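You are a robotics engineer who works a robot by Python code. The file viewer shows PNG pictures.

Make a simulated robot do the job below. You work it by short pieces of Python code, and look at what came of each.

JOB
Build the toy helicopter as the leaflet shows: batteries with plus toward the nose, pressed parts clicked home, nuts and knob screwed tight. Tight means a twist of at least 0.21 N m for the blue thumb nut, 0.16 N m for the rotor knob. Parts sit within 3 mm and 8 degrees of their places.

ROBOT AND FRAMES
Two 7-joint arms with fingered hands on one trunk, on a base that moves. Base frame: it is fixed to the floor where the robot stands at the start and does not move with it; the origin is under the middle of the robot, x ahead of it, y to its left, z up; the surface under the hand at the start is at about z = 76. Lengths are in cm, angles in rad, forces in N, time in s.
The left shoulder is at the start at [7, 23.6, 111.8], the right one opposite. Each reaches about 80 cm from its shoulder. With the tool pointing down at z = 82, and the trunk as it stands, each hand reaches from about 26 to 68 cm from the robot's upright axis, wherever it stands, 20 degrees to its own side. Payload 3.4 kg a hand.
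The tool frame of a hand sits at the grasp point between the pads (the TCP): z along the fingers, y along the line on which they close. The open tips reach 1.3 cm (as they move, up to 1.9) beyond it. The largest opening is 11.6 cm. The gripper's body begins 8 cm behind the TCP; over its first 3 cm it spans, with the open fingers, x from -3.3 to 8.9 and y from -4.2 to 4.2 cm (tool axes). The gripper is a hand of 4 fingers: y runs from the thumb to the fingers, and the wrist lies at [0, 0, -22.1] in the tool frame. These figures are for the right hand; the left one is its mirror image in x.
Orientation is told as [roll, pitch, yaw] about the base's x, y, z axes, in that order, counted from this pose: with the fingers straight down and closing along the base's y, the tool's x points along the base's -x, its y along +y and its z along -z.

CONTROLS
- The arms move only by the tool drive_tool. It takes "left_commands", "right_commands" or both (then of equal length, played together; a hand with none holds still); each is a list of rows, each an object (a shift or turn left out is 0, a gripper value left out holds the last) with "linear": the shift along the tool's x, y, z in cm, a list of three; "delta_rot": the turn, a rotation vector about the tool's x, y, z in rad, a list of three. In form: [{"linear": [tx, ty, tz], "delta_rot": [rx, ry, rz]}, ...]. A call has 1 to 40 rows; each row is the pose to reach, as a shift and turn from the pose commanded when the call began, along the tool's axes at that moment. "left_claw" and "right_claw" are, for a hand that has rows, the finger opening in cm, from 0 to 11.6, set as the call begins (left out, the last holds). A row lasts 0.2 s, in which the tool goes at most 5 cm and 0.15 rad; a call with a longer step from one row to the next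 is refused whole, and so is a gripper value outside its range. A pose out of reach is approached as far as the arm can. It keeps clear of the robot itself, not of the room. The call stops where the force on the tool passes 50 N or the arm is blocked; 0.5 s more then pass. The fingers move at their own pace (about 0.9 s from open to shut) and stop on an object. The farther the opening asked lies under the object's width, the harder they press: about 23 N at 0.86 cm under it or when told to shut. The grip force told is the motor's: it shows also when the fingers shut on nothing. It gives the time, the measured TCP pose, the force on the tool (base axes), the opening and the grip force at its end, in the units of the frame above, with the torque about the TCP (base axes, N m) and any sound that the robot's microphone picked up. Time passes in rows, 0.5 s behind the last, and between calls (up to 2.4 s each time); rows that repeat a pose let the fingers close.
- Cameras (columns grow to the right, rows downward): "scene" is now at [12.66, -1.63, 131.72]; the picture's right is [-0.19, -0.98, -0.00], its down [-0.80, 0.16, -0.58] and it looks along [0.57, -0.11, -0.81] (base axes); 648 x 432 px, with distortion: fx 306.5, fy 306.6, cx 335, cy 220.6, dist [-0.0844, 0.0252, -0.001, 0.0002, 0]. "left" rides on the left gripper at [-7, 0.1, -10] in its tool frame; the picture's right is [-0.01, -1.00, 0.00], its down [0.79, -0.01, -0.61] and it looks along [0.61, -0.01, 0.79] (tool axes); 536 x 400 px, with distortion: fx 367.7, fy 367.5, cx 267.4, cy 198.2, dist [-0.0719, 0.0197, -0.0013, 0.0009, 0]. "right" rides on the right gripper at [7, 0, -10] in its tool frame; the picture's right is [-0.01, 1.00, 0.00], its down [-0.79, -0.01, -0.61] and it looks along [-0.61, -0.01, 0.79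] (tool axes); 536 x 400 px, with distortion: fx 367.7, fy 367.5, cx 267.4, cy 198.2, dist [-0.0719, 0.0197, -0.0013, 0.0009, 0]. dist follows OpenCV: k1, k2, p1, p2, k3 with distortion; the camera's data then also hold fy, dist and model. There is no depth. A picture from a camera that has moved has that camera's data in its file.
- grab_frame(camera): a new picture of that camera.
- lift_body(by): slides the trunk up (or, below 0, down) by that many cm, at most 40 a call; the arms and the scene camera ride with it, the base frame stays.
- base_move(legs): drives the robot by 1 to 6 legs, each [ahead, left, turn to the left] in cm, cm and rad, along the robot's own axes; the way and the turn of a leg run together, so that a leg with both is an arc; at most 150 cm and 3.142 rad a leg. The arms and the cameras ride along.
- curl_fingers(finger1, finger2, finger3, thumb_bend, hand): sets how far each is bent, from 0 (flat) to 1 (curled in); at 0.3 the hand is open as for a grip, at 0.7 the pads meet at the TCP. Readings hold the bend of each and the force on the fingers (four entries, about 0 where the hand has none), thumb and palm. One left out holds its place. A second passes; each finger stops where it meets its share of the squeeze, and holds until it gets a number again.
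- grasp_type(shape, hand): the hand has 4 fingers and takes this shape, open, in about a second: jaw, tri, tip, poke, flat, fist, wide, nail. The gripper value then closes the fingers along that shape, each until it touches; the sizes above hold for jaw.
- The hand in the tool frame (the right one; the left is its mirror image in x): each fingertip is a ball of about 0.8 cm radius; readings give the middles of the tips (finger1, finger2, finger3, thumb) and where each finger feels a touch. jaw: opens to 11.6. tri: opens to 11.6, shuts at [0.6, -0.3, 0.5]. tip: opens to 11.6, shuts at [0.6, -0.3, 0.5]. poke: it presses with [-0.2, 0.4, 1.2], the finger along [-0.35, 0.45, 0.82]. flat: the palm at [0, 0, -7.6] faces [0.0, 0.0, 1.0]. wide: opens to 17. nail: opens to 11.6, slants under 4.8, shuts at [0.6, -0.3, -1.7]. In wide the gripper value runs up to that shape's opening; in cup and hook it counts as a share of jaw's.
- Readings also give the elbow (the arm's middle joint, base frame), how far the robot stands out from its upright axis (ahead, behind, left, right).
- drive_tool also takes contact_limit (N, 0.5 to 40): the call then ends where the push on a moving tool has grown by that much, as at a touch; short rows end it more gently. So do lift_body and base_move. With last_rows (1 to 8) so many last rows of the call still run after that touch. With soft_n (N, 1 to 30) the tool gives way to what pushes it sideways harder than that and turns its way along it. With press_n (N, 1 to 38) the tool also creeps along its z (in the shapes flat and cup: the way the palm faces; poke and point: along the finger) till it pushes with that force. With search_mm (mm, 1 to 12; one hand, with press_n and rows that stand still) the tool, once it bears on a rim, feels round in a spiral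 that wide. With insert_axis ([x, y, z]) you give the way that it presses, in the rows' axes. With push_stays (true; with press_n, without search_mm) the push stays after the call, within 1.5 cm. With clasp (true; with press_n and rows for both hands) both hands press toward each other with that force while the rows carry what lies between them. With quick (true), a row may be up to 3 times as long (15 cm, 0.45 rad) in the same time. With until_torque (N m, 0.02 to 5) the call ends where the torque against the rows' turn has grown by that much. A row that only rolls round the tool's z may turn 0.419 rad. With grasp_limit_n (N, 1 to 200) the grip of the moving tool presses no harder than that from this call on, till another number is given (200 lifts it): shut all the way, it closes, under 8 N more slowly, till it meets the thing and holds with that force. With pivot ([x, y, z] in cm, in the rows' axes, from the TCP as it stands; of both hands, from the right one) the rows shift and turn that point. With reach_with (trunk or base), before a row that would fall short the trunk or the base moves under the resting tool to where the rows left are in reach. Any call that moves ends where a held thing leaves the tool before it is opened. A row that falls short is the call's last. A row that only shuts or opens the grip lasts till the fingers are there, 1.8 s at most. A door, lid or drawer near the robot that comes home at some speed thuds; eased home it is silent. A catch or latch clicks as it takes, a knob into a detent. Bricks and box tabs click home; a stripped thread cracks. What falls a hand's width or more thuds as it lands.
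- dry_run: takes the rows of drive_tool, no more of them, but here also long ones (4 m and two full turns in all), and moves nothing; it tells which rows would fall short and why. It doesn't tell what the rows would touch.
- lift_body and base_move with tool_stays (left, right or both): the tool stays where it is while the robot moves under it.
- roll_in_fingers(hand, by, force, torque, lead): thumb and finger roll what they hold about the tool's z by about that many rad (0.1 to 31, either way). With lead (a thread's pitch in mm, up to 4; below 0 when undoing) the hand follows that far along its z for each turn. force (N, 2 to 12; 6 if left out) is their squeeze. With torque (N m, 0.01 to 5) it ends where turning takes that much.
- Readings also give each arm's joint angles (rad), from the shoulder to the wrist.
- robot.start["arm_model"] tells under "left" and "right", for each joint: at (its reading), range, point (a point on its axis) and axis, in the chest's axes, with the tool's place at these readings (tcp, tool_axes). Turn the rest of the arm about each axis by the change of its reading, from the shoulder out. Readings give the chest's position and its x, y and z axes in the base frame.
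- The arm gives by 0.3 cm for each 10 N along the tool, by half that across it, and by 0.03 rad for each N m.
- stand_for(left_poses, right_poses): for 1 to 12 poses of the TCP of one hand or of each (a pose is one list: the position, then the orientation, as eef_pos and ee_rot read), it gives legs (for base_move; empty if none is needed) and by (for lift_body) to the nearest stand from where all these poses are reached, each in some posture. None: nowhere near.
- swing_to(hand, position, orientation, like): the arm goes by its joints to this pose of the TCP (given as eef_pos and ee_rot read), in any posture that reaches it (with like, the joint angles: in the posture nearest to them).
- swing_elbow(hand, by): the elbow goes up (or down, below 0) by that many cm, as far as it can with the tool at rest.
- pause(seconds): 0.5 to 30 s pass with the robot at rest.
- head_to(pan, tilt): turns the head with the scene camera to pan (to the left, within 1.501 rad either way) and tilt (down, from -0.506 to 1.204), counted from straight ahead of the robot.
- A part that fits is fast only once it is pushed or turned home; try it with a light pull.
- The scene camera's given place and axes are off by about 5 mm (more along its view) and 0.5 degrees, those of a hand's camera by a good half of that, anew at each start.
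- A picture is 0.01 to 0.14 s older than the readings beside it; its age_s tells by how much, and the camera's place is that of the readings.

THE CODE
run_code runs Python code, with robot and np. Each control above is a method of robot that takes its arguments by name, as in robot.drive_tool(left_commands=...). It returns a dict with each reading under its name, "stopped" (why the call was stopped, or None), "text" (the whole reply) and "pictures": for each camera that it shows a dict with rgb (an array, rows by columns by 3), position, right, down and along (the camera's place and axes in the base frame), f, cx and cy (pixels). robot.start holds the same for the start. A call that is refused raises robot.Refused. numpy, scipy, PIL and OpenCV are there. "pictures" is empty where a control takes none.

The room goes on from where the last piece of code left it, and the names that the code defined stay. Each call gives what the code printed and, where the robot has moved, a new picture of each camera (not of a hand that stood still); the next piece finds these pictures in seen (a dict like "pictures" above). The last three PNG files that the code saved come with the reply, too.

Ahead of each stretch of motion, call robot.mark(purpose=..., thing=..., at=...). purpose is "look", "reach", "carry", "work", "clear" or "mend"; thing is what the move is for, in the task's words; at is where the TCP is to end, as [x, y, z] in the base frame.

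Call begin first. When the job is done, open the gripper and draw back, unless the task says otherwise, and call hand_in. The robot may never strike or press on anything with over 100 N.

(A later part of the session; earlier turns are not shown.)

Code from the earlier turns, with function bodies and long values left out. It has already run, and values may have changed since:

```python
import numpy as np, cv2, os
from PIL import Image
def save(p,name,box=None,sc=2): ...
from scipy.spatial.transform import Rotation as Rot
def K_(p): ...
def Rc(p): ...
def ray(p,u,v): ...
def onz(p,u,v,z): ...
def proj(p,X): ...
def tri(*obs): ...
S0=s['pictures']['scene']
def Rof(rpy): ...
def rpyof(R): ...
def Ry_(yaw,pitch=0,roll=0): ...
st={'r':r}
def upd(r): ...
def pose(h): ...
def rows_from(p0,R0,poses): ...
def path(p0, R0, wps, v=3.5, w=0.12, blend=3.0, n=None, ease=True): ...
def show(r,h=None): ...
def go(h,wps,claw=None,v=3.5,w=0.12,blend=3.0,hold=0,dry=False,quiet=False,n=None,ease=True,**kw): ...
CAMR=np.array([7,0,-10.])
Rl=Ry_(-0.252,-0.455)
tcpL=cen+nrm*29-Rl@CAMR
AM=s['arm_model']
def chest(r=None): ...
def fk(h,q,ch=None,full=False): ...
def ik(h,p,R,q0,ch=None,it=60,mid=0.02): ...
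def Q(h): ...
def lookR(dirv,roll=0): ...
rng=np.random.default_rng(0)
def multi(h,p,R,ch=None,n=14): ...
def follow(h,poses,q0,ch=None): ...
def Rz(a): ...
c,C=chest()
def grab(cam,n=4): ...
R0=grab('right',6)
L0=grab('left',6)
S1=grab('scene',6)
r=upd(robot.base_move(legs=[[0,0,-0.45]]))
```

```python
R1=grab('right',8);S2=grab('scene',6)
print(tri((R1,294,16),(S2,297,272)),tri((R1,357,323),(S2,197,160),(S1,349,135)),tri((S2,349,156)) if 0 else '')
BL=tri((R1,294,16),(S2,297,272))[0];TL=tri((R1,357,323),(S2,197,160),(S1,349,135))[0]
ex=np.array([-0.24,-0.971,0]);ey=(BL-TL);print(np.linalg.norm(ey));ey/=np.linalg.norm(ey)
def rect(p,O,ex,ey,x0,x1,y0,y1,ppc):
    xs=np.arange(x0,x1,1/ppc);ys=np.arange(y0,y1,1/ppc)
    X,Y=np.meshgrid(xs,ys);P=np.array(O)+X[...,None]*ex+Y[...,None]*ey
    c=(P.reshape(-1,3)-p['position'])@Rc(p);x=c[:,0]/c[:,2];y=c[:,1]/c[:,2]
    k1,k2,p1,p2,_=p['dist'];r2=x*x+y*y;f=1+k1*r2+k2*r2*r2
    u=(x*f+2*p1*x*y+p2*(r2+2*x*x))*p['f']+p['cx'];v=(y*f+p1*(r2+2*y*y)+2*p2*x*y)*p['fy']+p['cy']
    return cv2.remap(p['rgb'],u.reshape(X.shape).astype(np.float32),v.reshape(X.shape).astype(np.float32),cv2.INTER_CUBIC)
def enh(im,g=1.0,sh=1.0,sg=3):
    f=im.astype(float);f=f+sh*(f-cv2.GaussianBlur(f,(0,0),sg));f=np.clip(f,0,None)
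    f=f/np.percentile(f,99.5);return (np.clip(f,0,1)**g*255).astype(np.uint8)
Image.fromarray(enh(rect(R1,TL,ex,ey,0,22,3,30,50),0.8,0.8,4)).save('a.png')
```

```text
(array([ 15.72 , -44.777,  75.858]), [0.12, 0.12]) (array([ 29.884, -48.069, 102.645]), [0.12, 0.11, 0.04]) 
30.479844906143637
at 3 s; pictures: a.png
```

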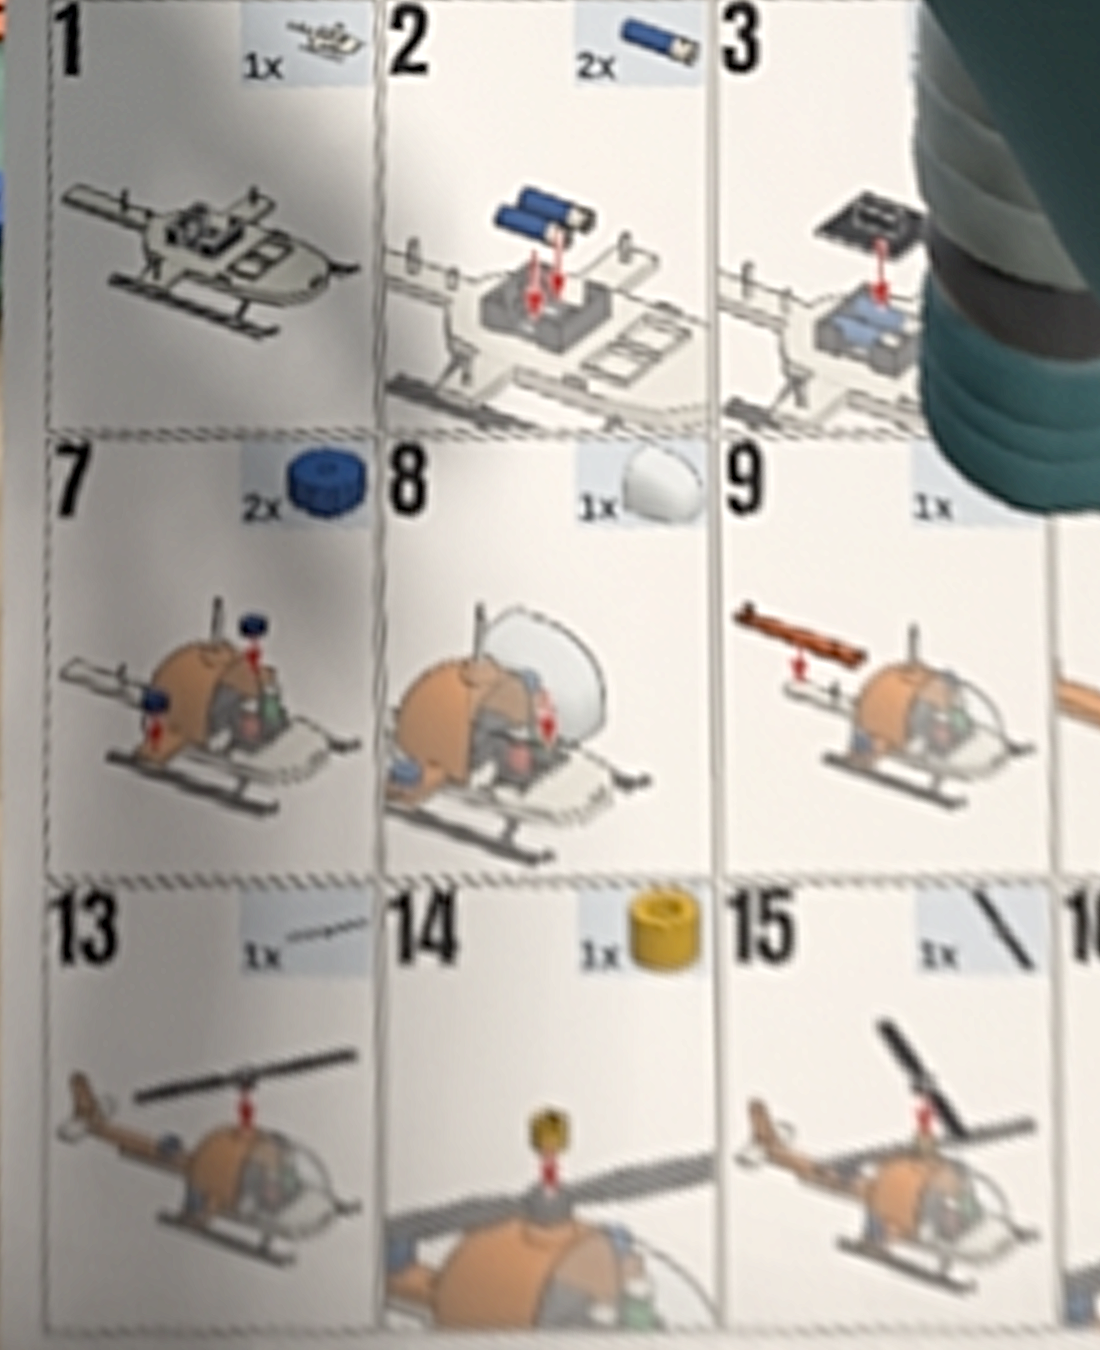

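```python
nrm=np.cross(ey,ex);nrm/=np.linalg.norm(nrm);print(nrm)
cen=TL+29.3*ex+15*ey
Rl=lookR(-nrm);tcpL=cen+nrm*25.5-Rl@CAMR;print(tcpL,rpyof(Rl))
robot.mark(purpose="look", thing="leaflet", at=[float(x) for x in tcpL])
wp=[([7,-59,104],Ry_(-0.3,-0.3)),(tcpL,Rl)]
d=go('right',wp,dry=True)
if 'every row' in d['text']:
    r=go('right',wp)
    R2=grab('right',8)
    Image.fromarray(enh(rect(R2,TL,ex,ey,17,42,2.5,30,48),0.8,0.8,4)).save('a.png')
```

```text
[-0.853  0.211  0.477]
[  4.263 -72.028  95.308] [-0.    -0.416 -0.242]
11 every row is in reach
right fingertips at the last pose, as now bent (base frame): [[4.2, -65.2, 94.1], [7.6, -66.0, 95.7], [4.4, -78.8, 95.7], [1.0, -78.0, 94.1]]
right pos [4.09, -71.95, 95.48] rot [0.003, -0.417, -0.245] F [-0.8, -0.8, -0.5] T [0.0, 0.01, -0.03] w 11.58 gf 0.0
  t 6.7 stopped: None ["right joints allow a turn about the tool's z of: [3.142, -3.84]"]
at 7 s; pictures: scene, right, a.png
```

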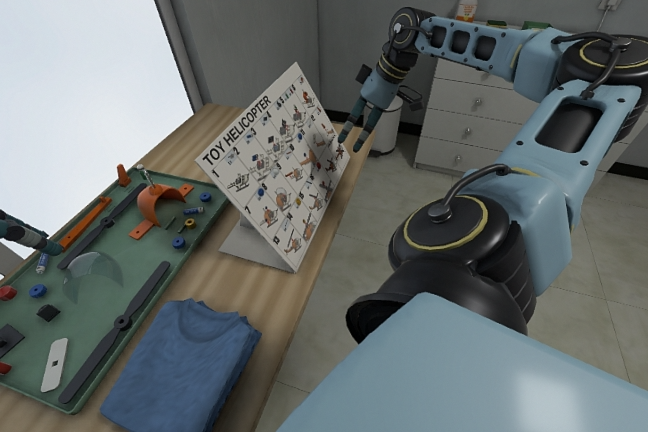

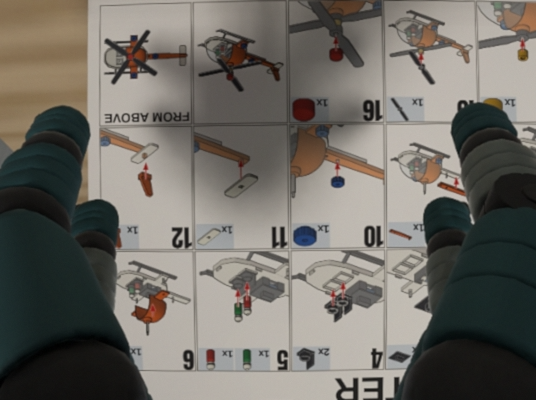

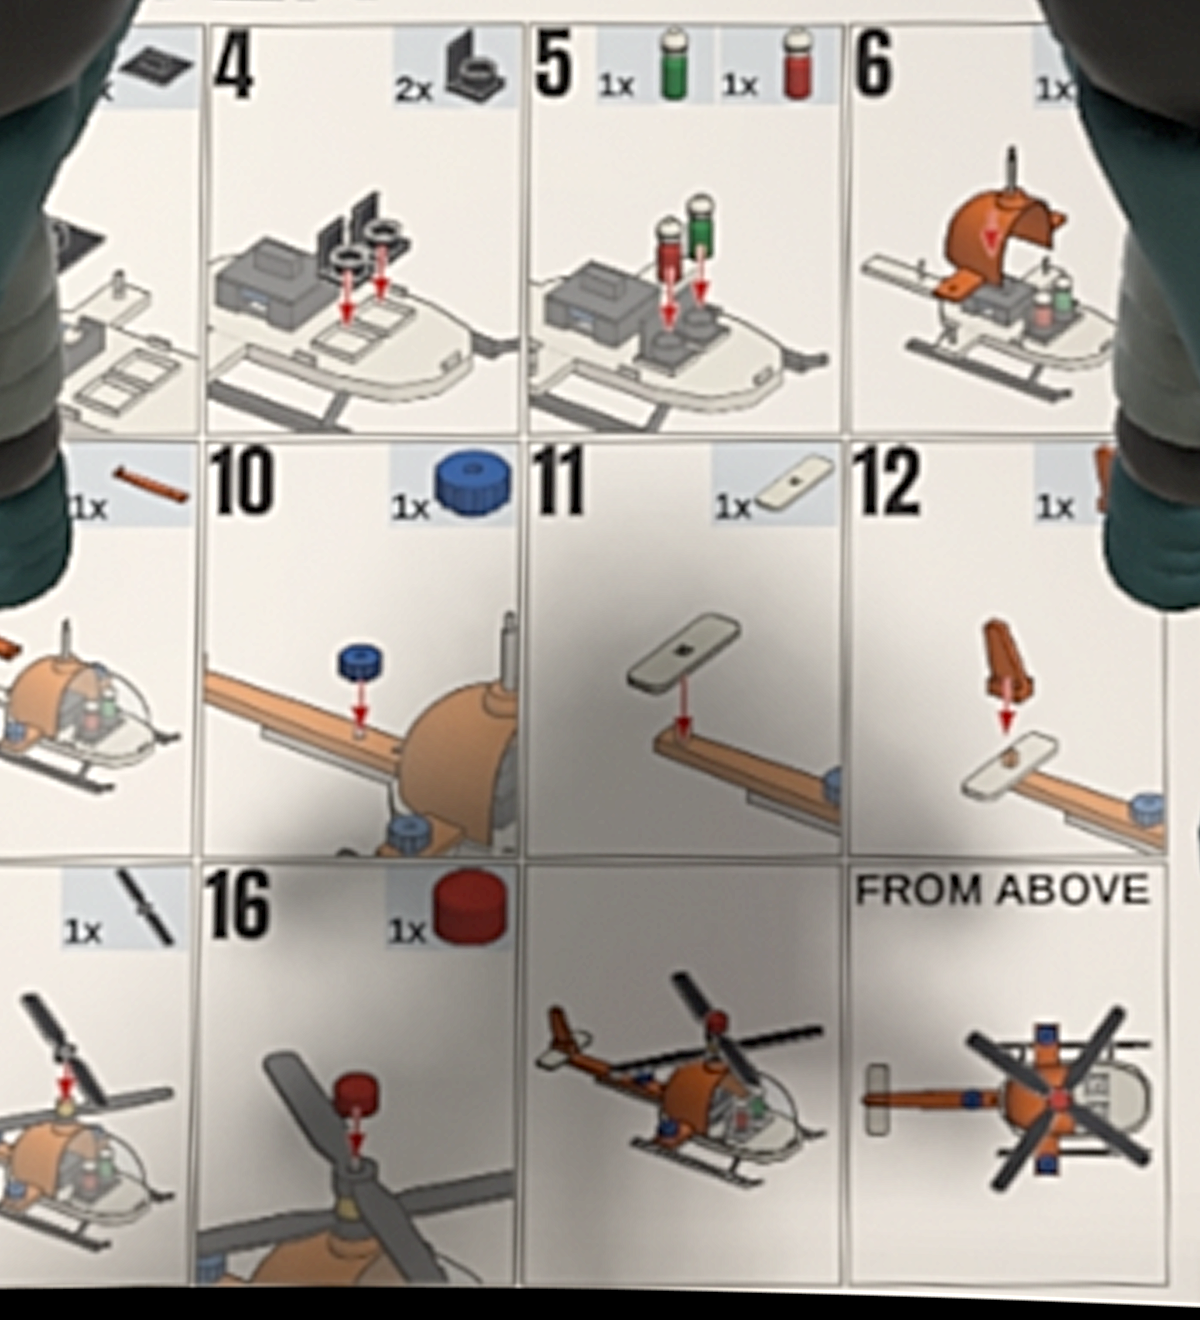

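```python
R2=grab('right',16)
Image.fromarray(enh(rect(R2,TL,ex,ey,21,35,3,11.8,100),0.7,1.0,7)).save('a.png')
Image.fromarray(enh(rect(R2,TL,ex,ey,27.5,41.5,21.5,28.5,100),0.7,1.0,7)).save('b.png')
Image.fromarray(enh(rect(R2,TL,ex,ey,27.5,41.5,11.5,20.5,100),0.7,1.0,7)).save('c.png')
```

```text
at 7 s; pictures: a.png, b.png, c.png
```

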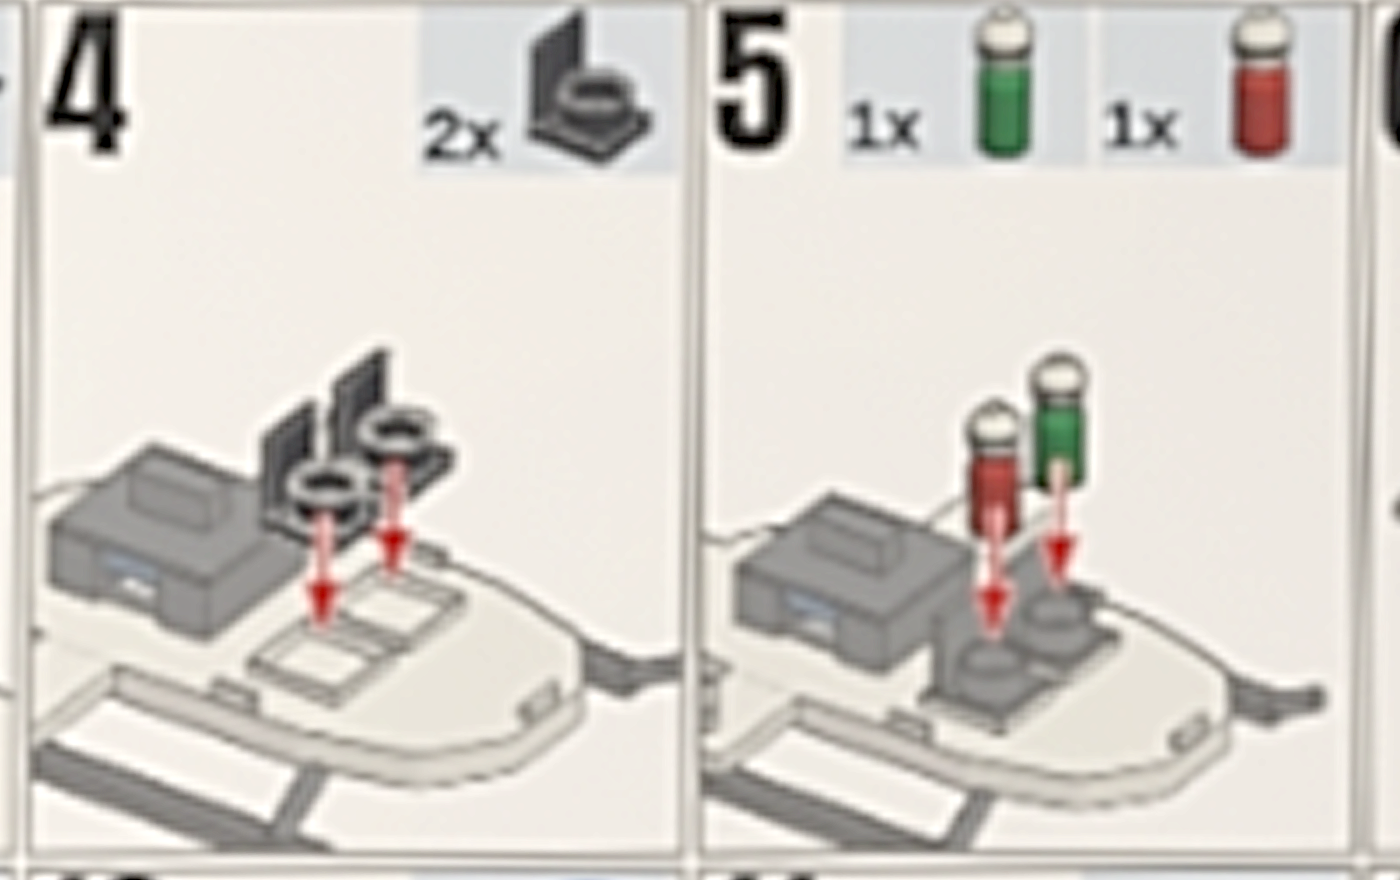

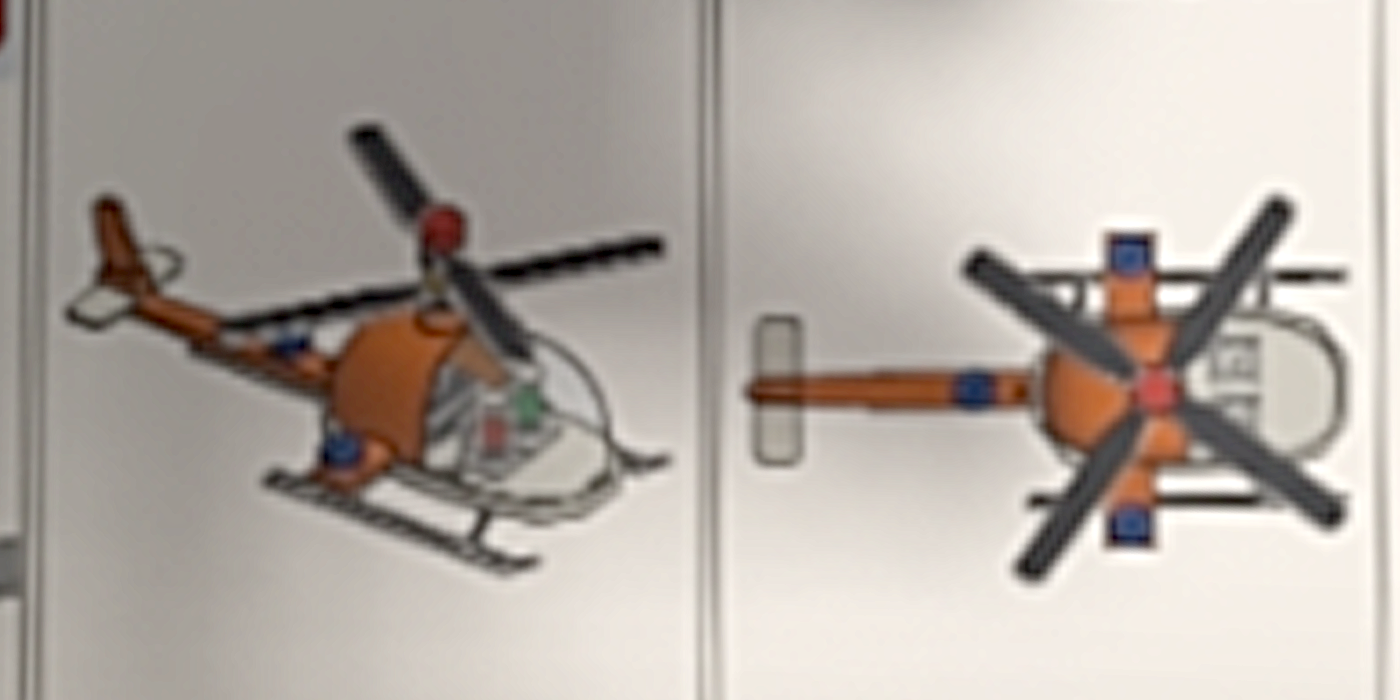

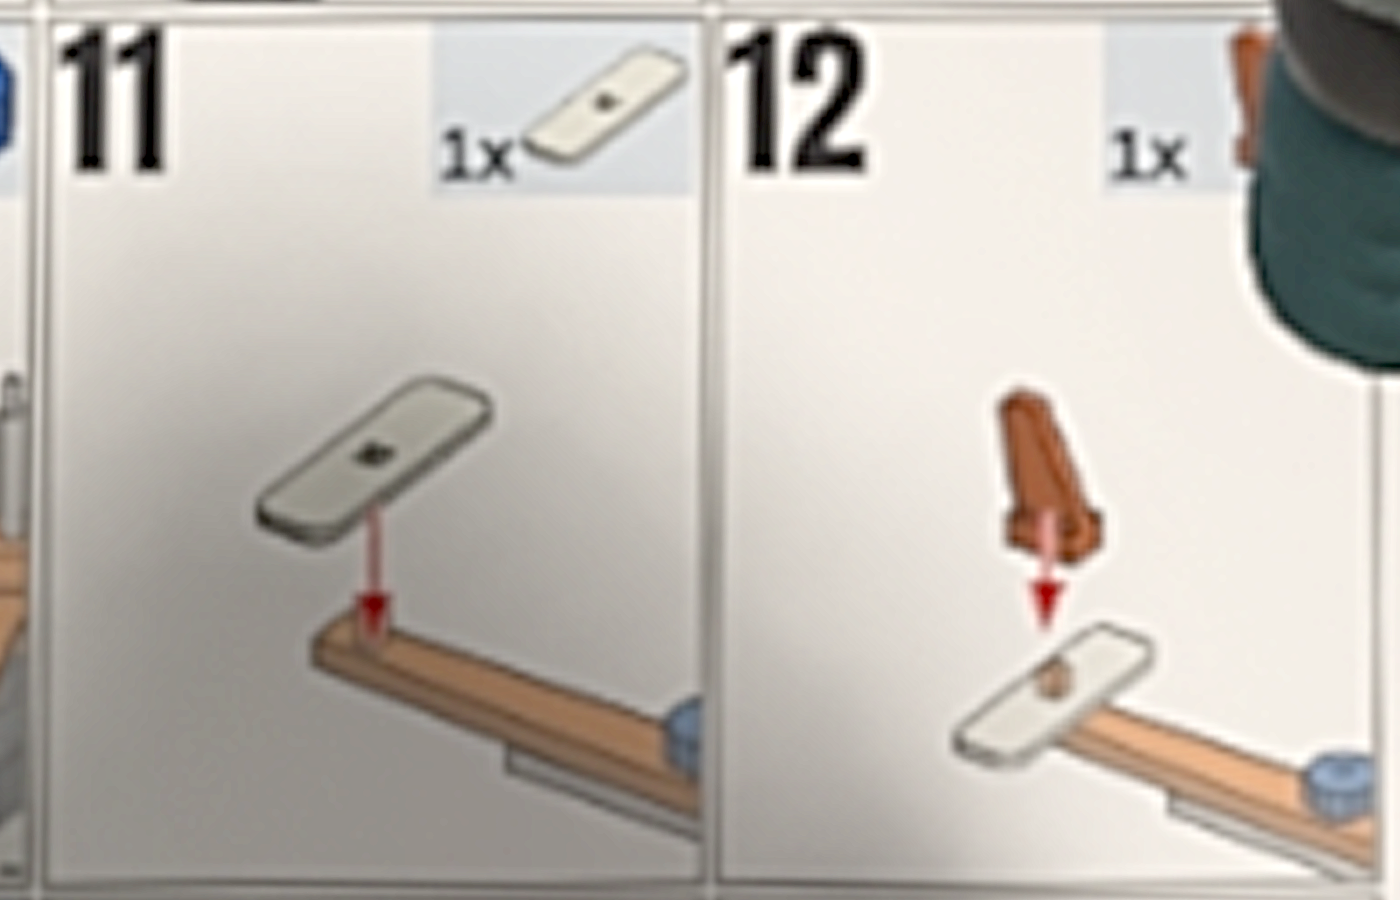

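```python
from PIL import ImageDraw
def top(p,z,x0,x1,y0,y1,ppc,name=None,grid=5,g=0.8,sh=0.6):
    # view from above: x up, y to the left
    im=rect(p,[x1,y1,z],np.array([0,-1.,0]),np.array([-1.,0,0]),0,y1-y0,0,x1-x0,ppc)
    im=Image.fromarray(enh(im,g,sh,max(2,ppc/10)));d=ImageDraw.Draw(im,'RGBA')
    if grid:
        for x in np.arange(np.ceil(x0/grid)*grid,x1,grid):
            d.line([(0,(x1-x)*ppc),(im.width,(x1-x)*ppc)],fill=(255,255,0,70));d.text((2,(x1-x)*ppc),'%g'%x,fill=(255,0,0,255))
        for y in np.arange(np.ceil(y0/grid)*grid,y1,grid):
            d.line([((y1-y)*ppc,0),((y1-y)*ppc,im.height)],fill=(255,255,0,70));d.text(((y1-y)*ppc+2,2),'%g'%y,fill=(255,0,0,255))
    if name: im.save(name)
    return im
S3=grab('scene',8)
top(S0,76.5,33,85,-82,-12,18,'a.png');top(S3,76.5,33,85,-82,-12,18,'b.png');top(R0,76.5,33,85,-82,-12,18,'c.png')
```

```text
at 7 s; pictures: a.png, b.png, c.png
```

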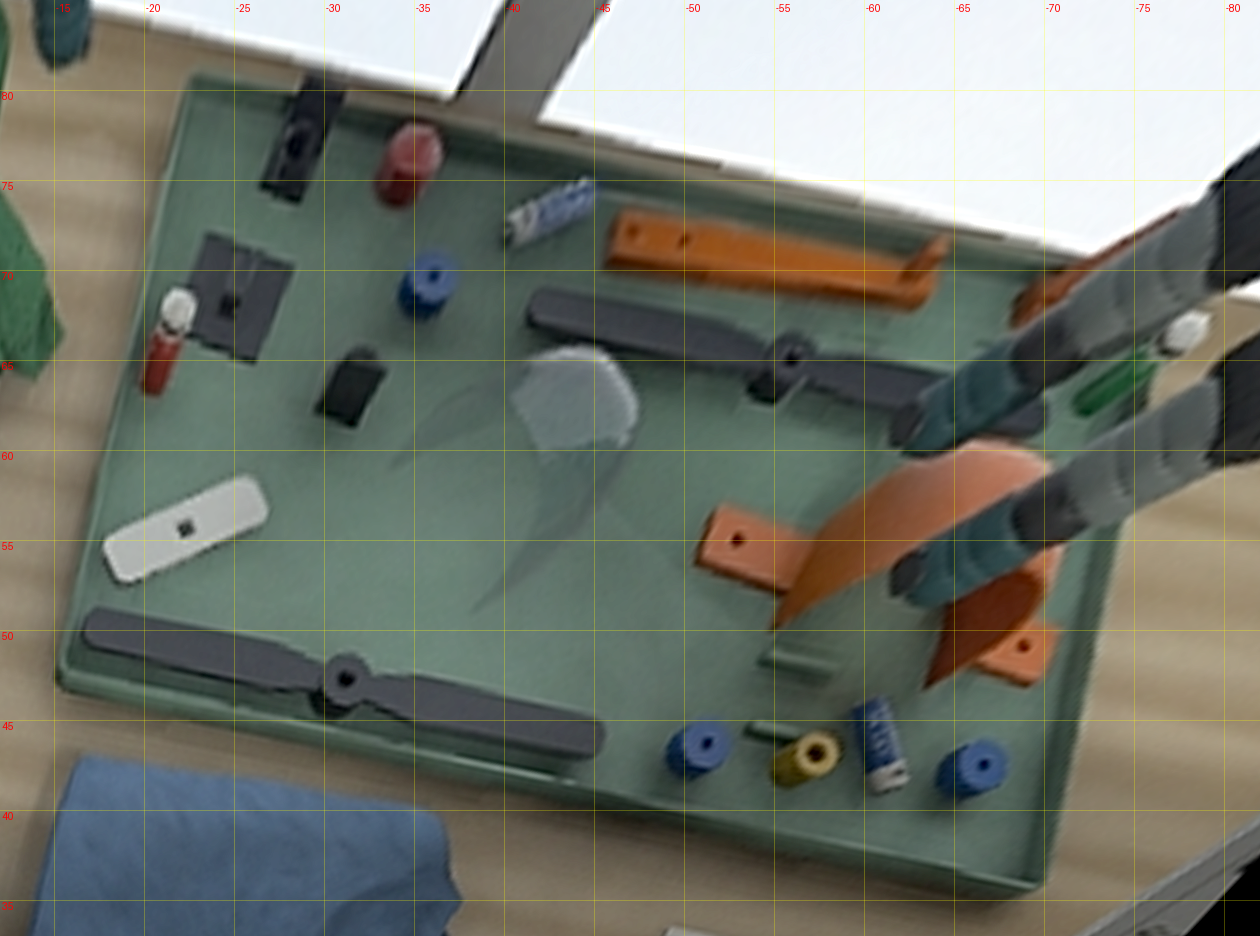

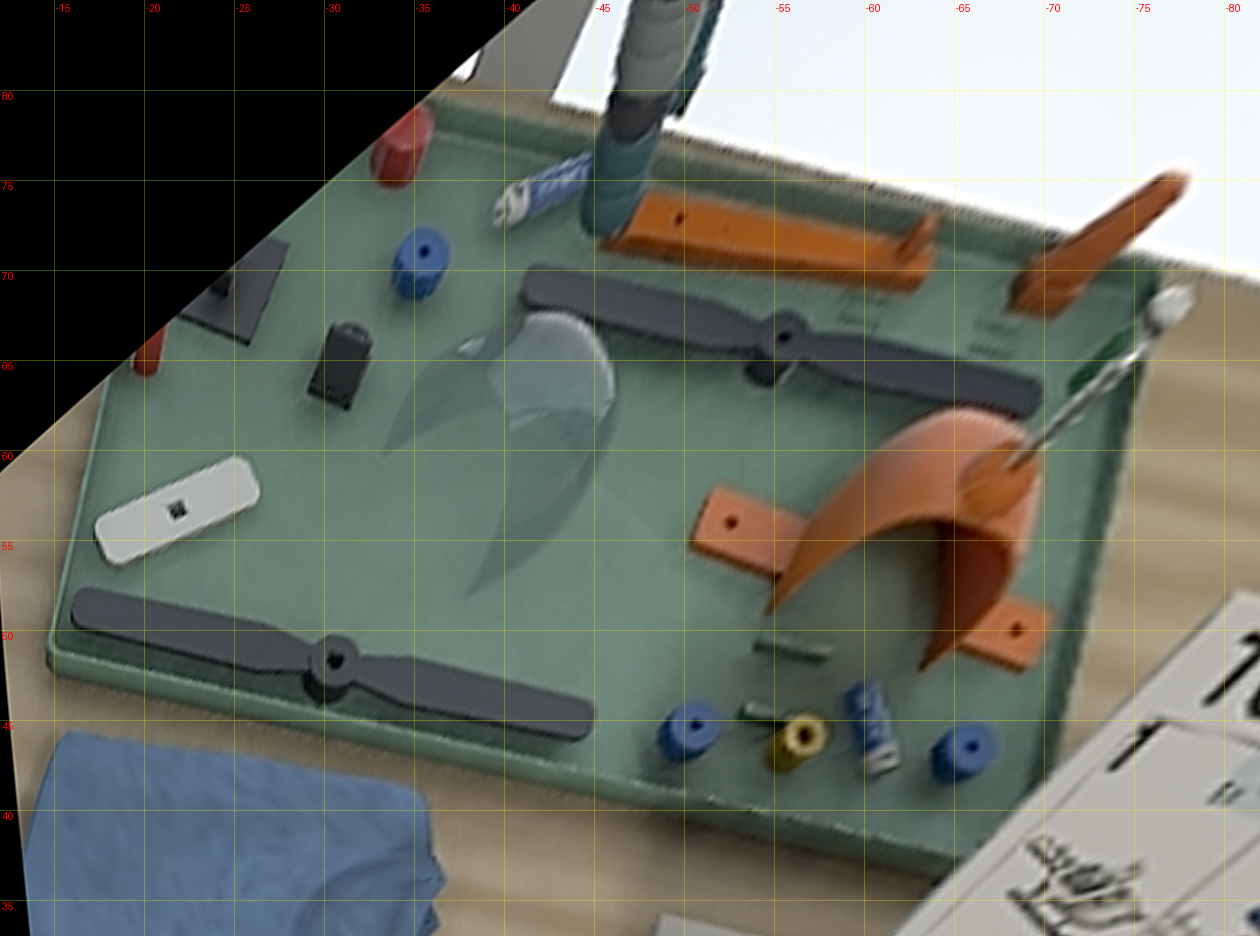

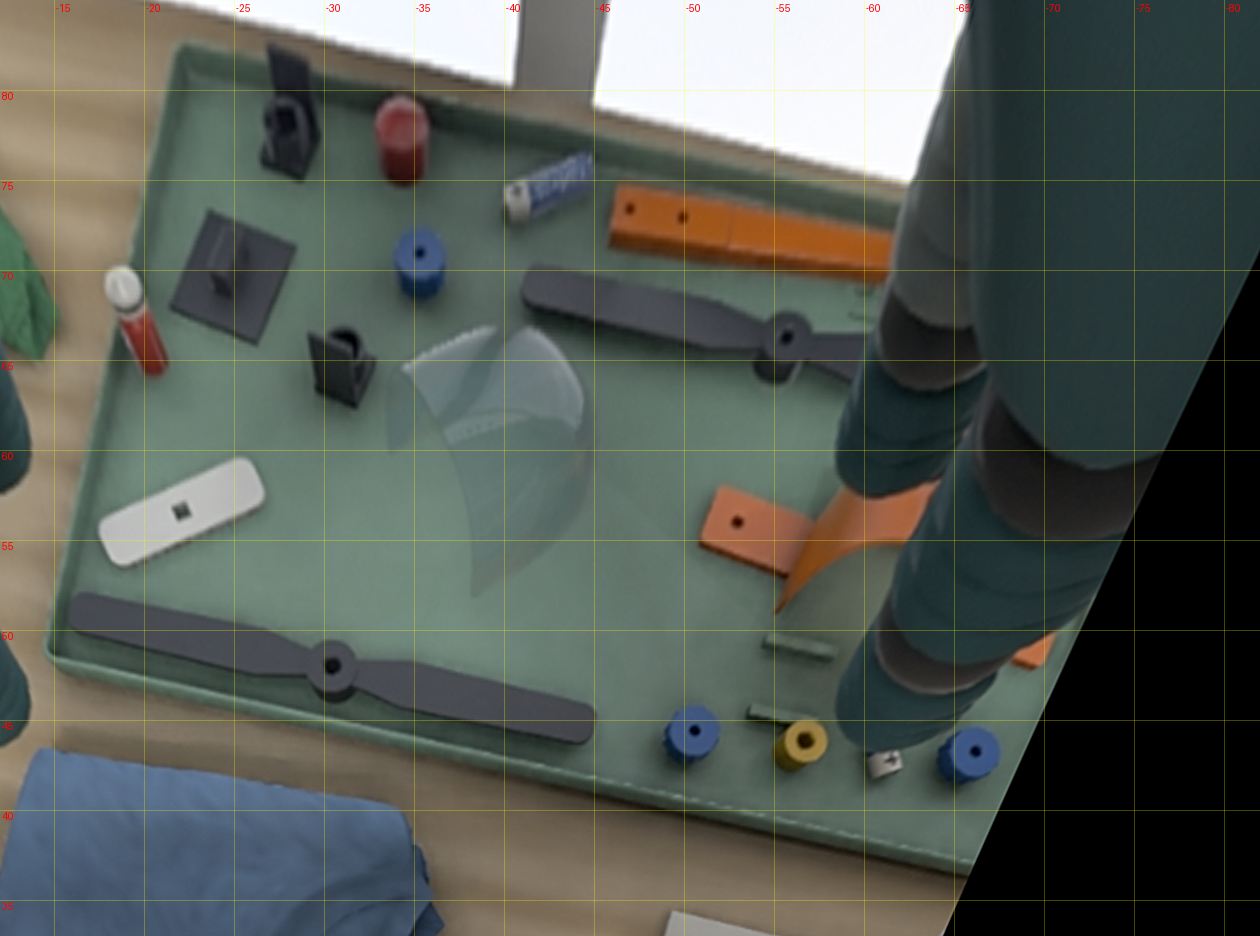

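```python
save(S0,'a.png',(80,190,340,330),5)
save(L0,'b.png',(0,0,320,180),4)
save(S1,'c.png',(0,340,200,432),6)
```

```text
at 7 s; pictures: a.png, b.png, c.png
```

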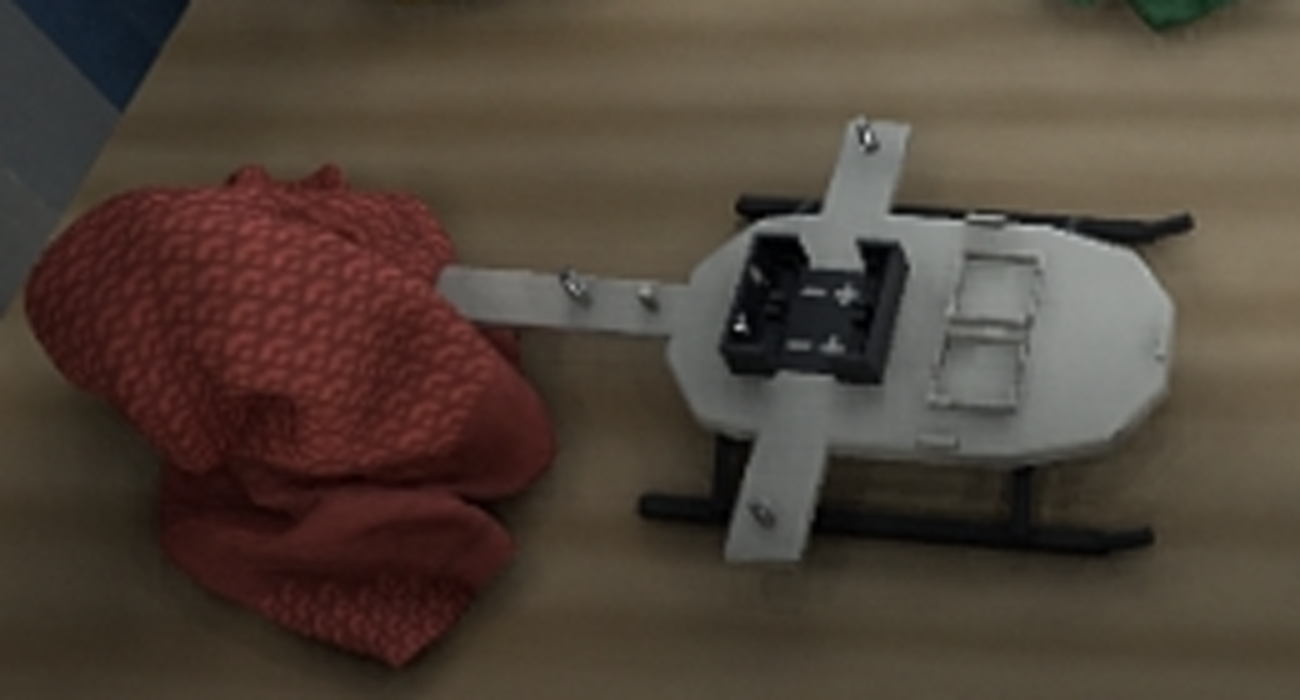

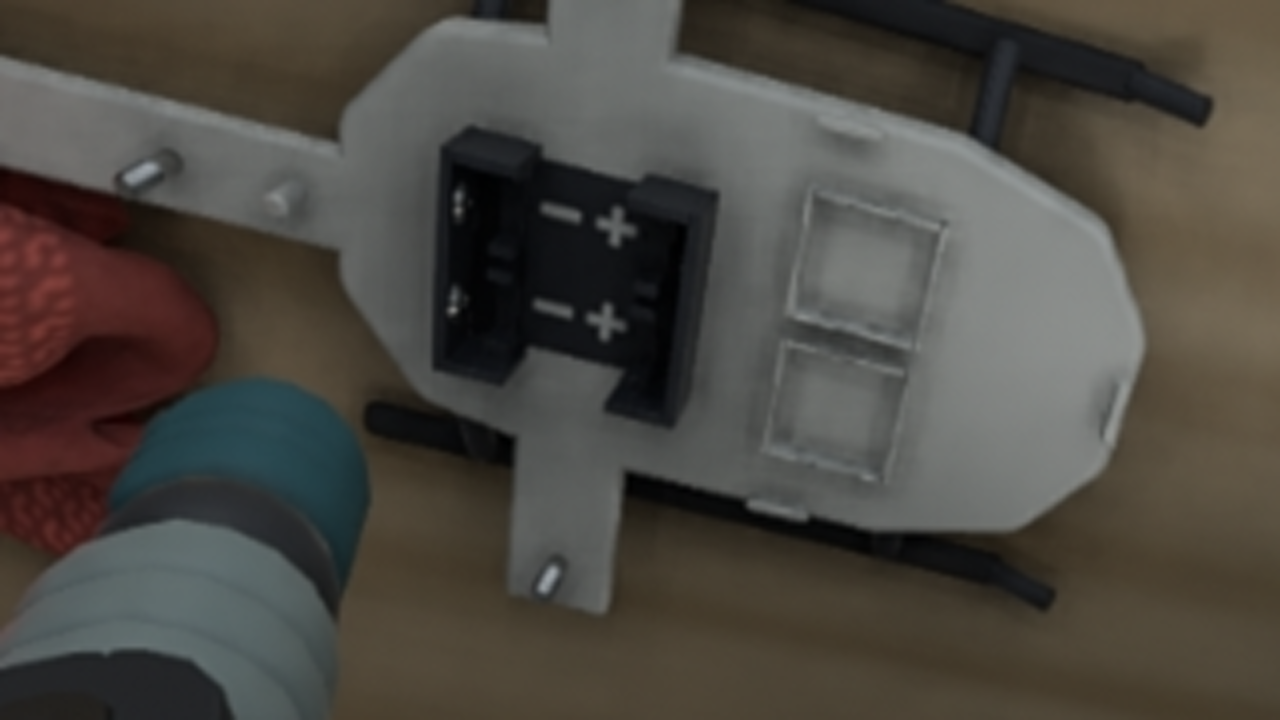

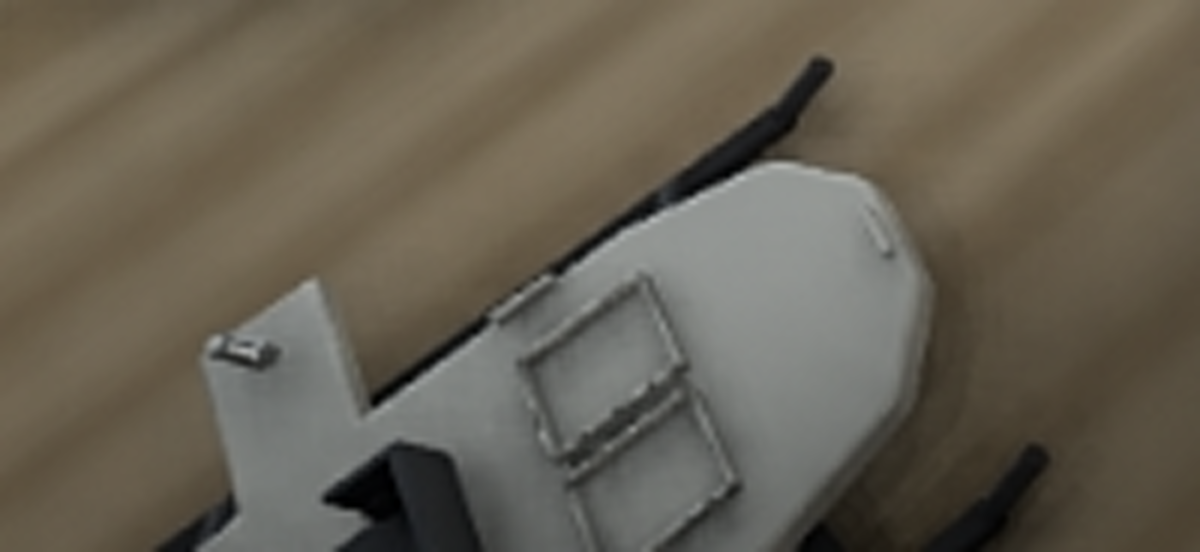

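```python
def s0(u,v): return (S0,80+(u+.5)/5-.5,190+(v+.5)/5-.5)
def l0(u,v): return (L0,(u+.5)/4-.5,(v+.5)/4-.5)
def s1(u,v): return (S1,(u+.5)/6-.5,340+(v+.5)/6-.5)
print('near wing rear corner',tri(s0(727,560),l0(508,595)))
print('near wing front corner',tri(s0(800,560),l0(606,613)))
print('seat far front',tri(s0(1042,258),l0(946,222),s1(645,275)))
print('seat near front',tri(s0(1015,410),l0(885,481)))
print('pin base',tri(s0(650,300),l0(288,192)))
print('stud base',tri(s0(578,293),l0(168,163)))
print('skid near tip',tri(s0(1150,537),l0(1050,600),s1(1038,452)))
print('skid far tip',tri(s0(1190,220),l0(1207,110),s1(823,65)))
print('plus near',tri(s0(832,346),l0(605,322)))
top(S0,80.5,25,62,-10,52,20,'a.png');top(L0,80.5,25,62,-10,52,20,'b.png')
```

```text
near wing rear corner (array([36.091, 14.171, 78.652]), [0.02, 0.02])
near wing front corner (array([35.563, 11.456, 78.744]), [0.07, 0.07])
seat far front (array([46.602,  1.514, 79.313]), [0.2, 0.33, 0.44])
seat near front (array([39.896,  3.126, 79.18 ]), [0.06, 0.06])
pin base (array([47.417, 17.056, 79.184]), [0.13, 0.13])
stud base (array([48.165, 19.839, 79.301]), [0.23, 0.23])
skid near tip (array([35.055, -0.985, 77.092]), [0.28, 0.29, 0.44])
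skid far tip (array([48.694, -4.721, 77.145]), [0.24, 0.31, 0.44])
plus near (array([44.104,  9.938, 78.959]), [0.09, 0.09])
at 7 s; pictures: a.png, b.png
```

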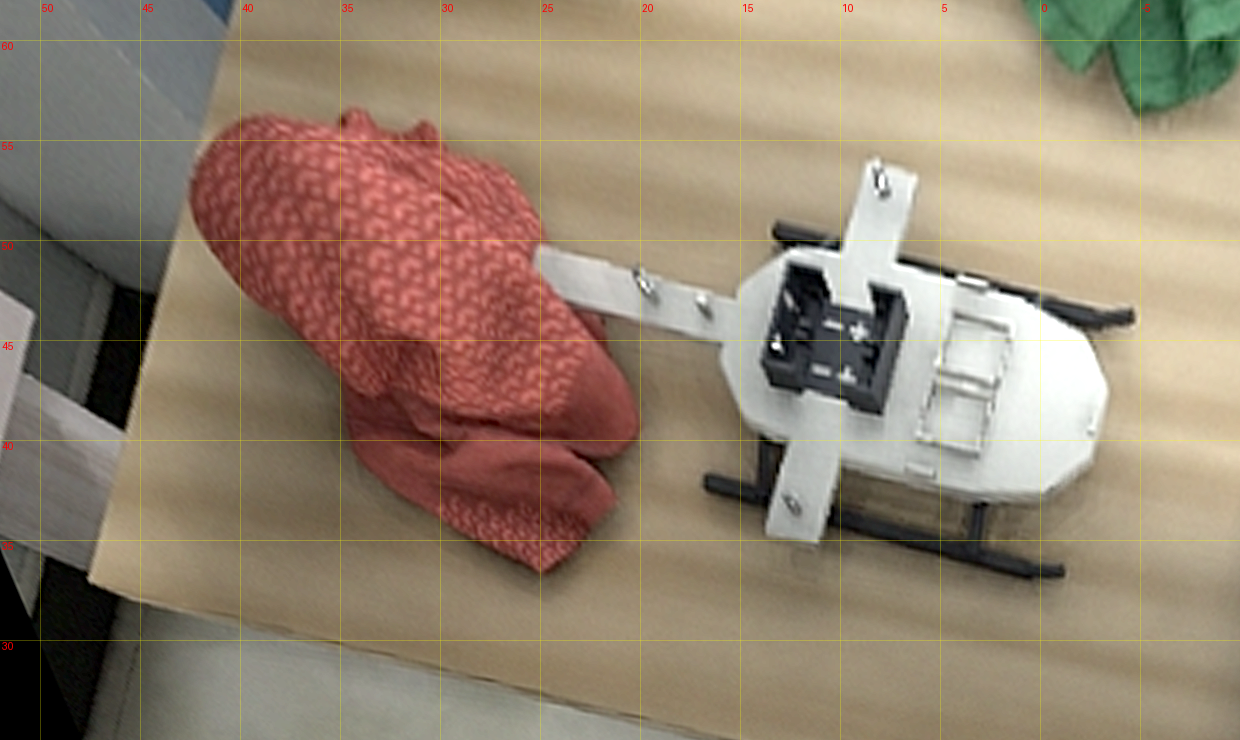

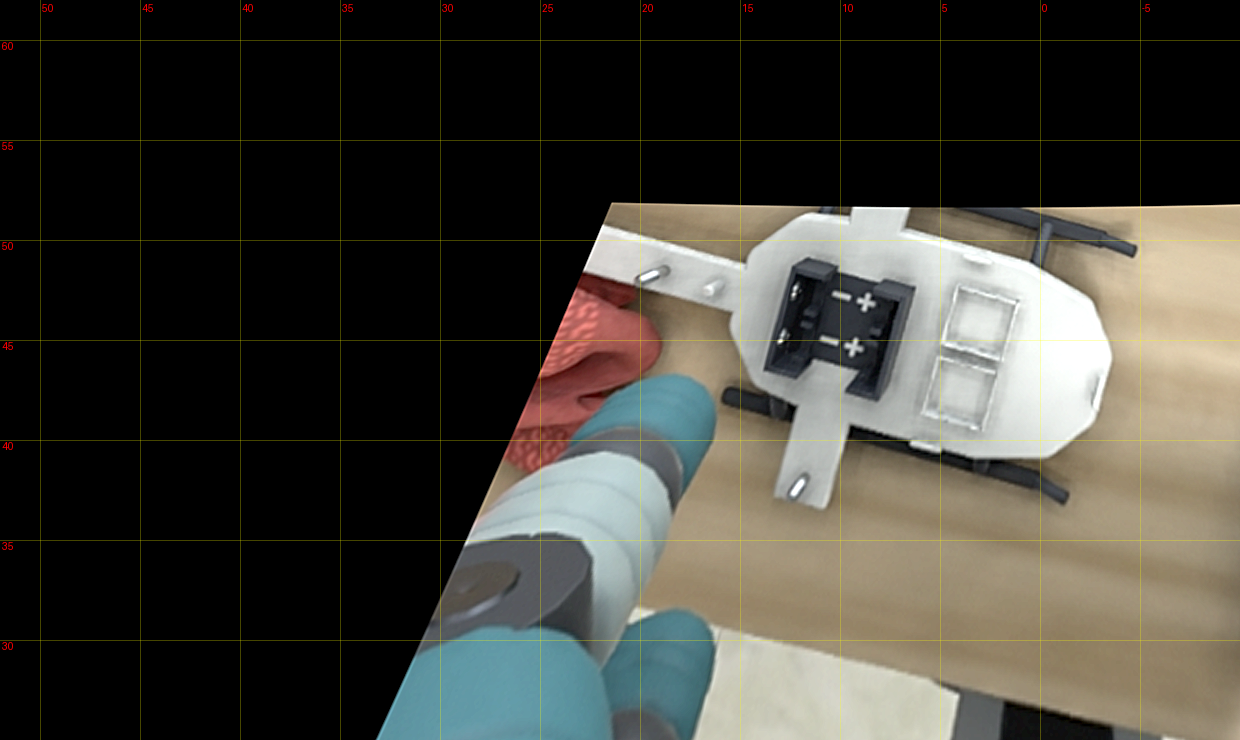

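```python
def chat(x,y,h,z=111.8): return (np.array([x,y,z])+Rz(h)@np.array([0.2,-0.1,0]),Rz(h))
TG=dict(batA=([44.3,-60.3,77.5],0.28),batB=([74,-42,77.5],-1.1),cover=([69.5,-24.8,78],-0.35),seat1=([77,-28,78],-0.35),seat2=([64,-31,78],2.8),red=([65,-20.3,80],0.5),green=([63.5,-72,80],0),shell=([52.7,-60.4,83],-0.33),nut1=([43.7,-50.2,78],0),nut2=([42.5,-65.5,78],0),fin=([68.5,-69.5,80],1.3),rot1=([47.3,-30.3,78],-0.2),
 box=([45.5,9.7,81],1.308),wingN=([37,12.5,81],1.308),wingF=([53.5,8,81],1.308),mast=([45,8.5,94],1.308),stud=([48,20,82],1.308),mid=([55,-20,95],0.8))
for stand in [(12.4,-13.5,0.3),(10,-15,0.42)]:
    ch=chat(*stand);print(stand)
    for k,(p,yw) in TG.items():
        q,e1,e2,mg=ik('right',p,Ry_(yw),[1.0,1.2,-1.2,1.4,-1.3,1.7,1.5],ch,it=80)
        print('  ',k,q,round(e1,1),round(mg,2),fk('right',q,ch,True)[2][3])
```

```text
(12.4, -13.5, 0.3)
   batA [ 0.54   2.215 -1.506  2.077 -1.333  0.614  1.35 ] 0.0 0.35 [ 26.141 -58.583 124.079]
   batB [ 0.915  1.058 -0.996  1.25  -1.854  1.464  2.982] 0.0 0.02 [ 45.364 -51.669 103.688]
   cover [ 1.158  0.88  -1.359  1.512 -1.822  1.447  2.84 ] 0.0 0.16 [ 49.082 -47.005 104.619]
   seat1 [ 1.284  0.738 -1.467  1.063 -1.711  1.392  2.548] 0.0 0.45 [ 51.205 -43.191 105.951]
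   seat2 [ 1.122  1.181 -1.404  1.827 -1.797  1.374 -0.275] 0.0 0.63 [ 44.564 -53.559 106.701]
   red [ 1.304  0.867 -1.528  1.7   -1.761  1.435  2.213] 0.0 0.57 [ 49.971 -46.418 106.803]
   green [ 0.811  1.542 -1.172  0.916 -1.362  1.278  1.209] 0.0 0.73 [ 37.158 -59.031 110.352]
   shell [ 0.67   2.11  -1.269  1.906 -1.288  0.973  1.979] 0.0 0.46 [ 27.022 -59.654 121.571]
   nut1 [ 0.612  2.193 -1.449  2.387 -1.725  0.722  2.17 ] 0.0 0.13 [ 25.818 -58.986 123.229]
   nut2 [ 0.553  2.24  -1.593  1.938 -1.116  0.607  1.319] 0.0 0.33 [ 25.381 -58.431 124.366]
   fin [ 1.05   1.328 -1.243  0.689 -1.509  1.367 -0.095] 0.0 0.64 [ 41.734 -56.182 108.129]
   rot1 [ 0.406  1.436 -0.894  2.47  -2.032  1.378  2.982] 0.0 0.02 [ 37.719 -58.38  107.208]
   box [ 1.444 -0.127 -1.718  1.355 -1.665  1.416  2.061] 0.0 0.27 [ 49.462 -20.123 108.1  ]
   wingN [ 1.403 -0.305 -1.713  1.359 -1.707  1.447  2.247] 0.0 0.1 [ 46.476 -16.185 107.277]
   wingF [ 1.444 -0.052 -1.698  1.198 -1.643  1.413  1.827] 0.0 0.35 [ 50.437 -21.922 108.13 ]
   mast [ 1.846 -0.075 -1.7    1.469 -1.278  1.453  2.073] 0.0 0.33 [ 49.492 -21.53  118.906]
   stud [ 1.385 -0.381 -1.613  0.718 -1.713  1.484  1.79 ] 7.6 0.02 [ 45.01  -14.62  107.289]
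   mid [ 1.785  1.009 -1.627  2.149 -1.404  1.613  2.211] 0.0 0.36 [ 48.264 -49.684 115.383]
(10, -15, 0.42)
   batA [ 0.499  2.275 -1.594  2.067 -1.206  0.521  1.28 ] 0.0 0.29 [ 28.332 -57.452 125.465]
   batB [ 0.953  1.202 -1.12   1.243 -1.729  1.381  2.982] 0.0 0.02 [ 45.773 -51.741 105.827]
   cover [ 1.125  1.001 -1.325  1.512 -1.798  1.426  2.839] 0.0 0.16 [ 49.101 -46.904 105.172]
   seat1 [ 1.257  0.858 -1.434  1.062 -1.698  1.385  2.543] 0.0 0.46 [ 51.152 -43.034 106.12 ]
   seat2 [ 1.038  1.299 -1.325  1.825 -1.774  1.348 -0.277] 0.0 0.66 [ 44.605 -53.373 107.42 ]
   red [ 1.259  0.99  -1.473  1.702 -1.759  1.433  2.208] 0.0 0.57 [ 49.836 -46.329 106.858]
   green [ 0.7    1.649 -1.244  0.893 -1.163  1.201  1.168] 0.0 0.81 [ 38.119 -58.328 112.061]
   shell [ 0.66   2.204 -1.369  1.895 -1.199  0.899  1.937] 0.0 0.36 [ 28.207 -58.615 123.218]
   nut1 [ 0.558  2.273 -1.502  2.379 -1.677  0.616  2.176] 0.0 0.13 [ 27.857 -57.701 125.097]
   nut2 [ 0.529  2.292 -1.698  1.926 -0.968  0.535  1.224] 0.0 0.27 [ 27.426 -57.547 125.428]
   fin [ 0.925  1.429 -1.212  0.658 -1.399  1.334 -0.117] 0.0 0.62 [ 42.15  -55.673 108.784]
   rot1 [ 0.729  1.582 -1.243  2.47  -1.979  1.253  2.982] 0.0 0.02 [ 39.198 -57.739 110.722]
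   box [ 1.452  0.003 -1.711  1.369 -1.658  1.41   2.065] 0.0 0.4 [ 49.573 -20.079 108.271]
   wingN [ 1.43  -0.178 -1.714  1.375 -1.683  1.428  2.254] 0.0 0.22 [ 46.652 -16.047 107.796]
   wingF [ 1.446  0.078 -1.686  1.213 -1.642  1.411  1.83 ] 0.0 0.48 [ 50.528 -21.922 108.184]
   mast [ 1.829  0.053 -1.715  1.483 -1.299  1.467  2.08 ] 0.0 0.45 [ 49.696 -21.532 118.523]
   stud [ 1.394 -0.381 -1.598  0.325 -1.683  1.453  1.601] 12.3 0.02 [ 42.553 -12.188 107.55 ]
   mid [ 1.722  1.139 -1.56   2.152 -1.434  1.659  2.211] 0.0 0.35 [ 48.264 -49.577 114.075]
at 7 s; pictures: none, as the robot has not moved
```

```python
def leg_to(x,y,h):
    x0,y0,h0=st['r']['robot x, y, heading'];th=h-h0
    v=Rz(-(h0+th/2))@np.array([x-x0,y-y0,0])/np.sinc(th/2/np.pi)
    return [float(v[0]),float(v[1]),float(th)]
robot.mark(purpose="reach", thing="first battery", at=[44.3,-60.3,88])
wp=[([5,-66,109],Ry_(-0.5,0))]
d=go('right',wp,dry=True)
if 'every row' in d['text']:
    r=go('right',wp)
    print(r['right_elbow'],r['right_joint angles'])
    if r['right_eef_pos'][2]>108:
        lg=leg_to(11.5,-14,0.36);print(lg)
        r=upd(robot.base_move(legs=[lg]));show(r);print(r['robot x, y, heading'],r['chest position'],r['right_elbow'])
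```

```text
6 every row is in reach
right fingertips at the last pose, as now bent (base frame): [[6.5, -59.2, 108.3], [9.9, -61.1, 108.3], [3.5, -72.7, 108.4], [0.2, -70.8, 108.4]]
right pos [5.13, -65.98, 108.94] rot [-0.004, -0.002, -0.5] F [0.2, 0.3, 0.2] T [-0.02, -0.02, 0.01] w 11.58 gf 0.0
  t 8.3 stopped: None ["right joints allow a turn about the tool's z of: [1.92, -4.363]"]
[-16.75, -46.97, 120.27] [0.517, 1.894, -0.211, 1.489, -1.307, 1.904, 1.461]
[12.41046863283612, -14.252605726850412, 0.8109999999999999]
left pos [58.83, 1.01, 104.78] rot [0.002, 0.001, 0.354] F [-1.0, -0.7, 0.7] T [0.01, -0.01, 0.01] w 11.61 gf 0.0
right pos [62.67, -56.55, 108.85] rot [-0.002, -0.004, 0.308] F [-0.2, -0.2, 0.6] T [-0.01, 0.01, 0.02] w 11.58 gf 0.1
  t 10.9 stopped: None []
[11.63, -14.75, 0.355] [11.68, -14.82, 111.86] [33.79, -59.14, 120.3]
at 11 s; pictures: scene, right, left
```

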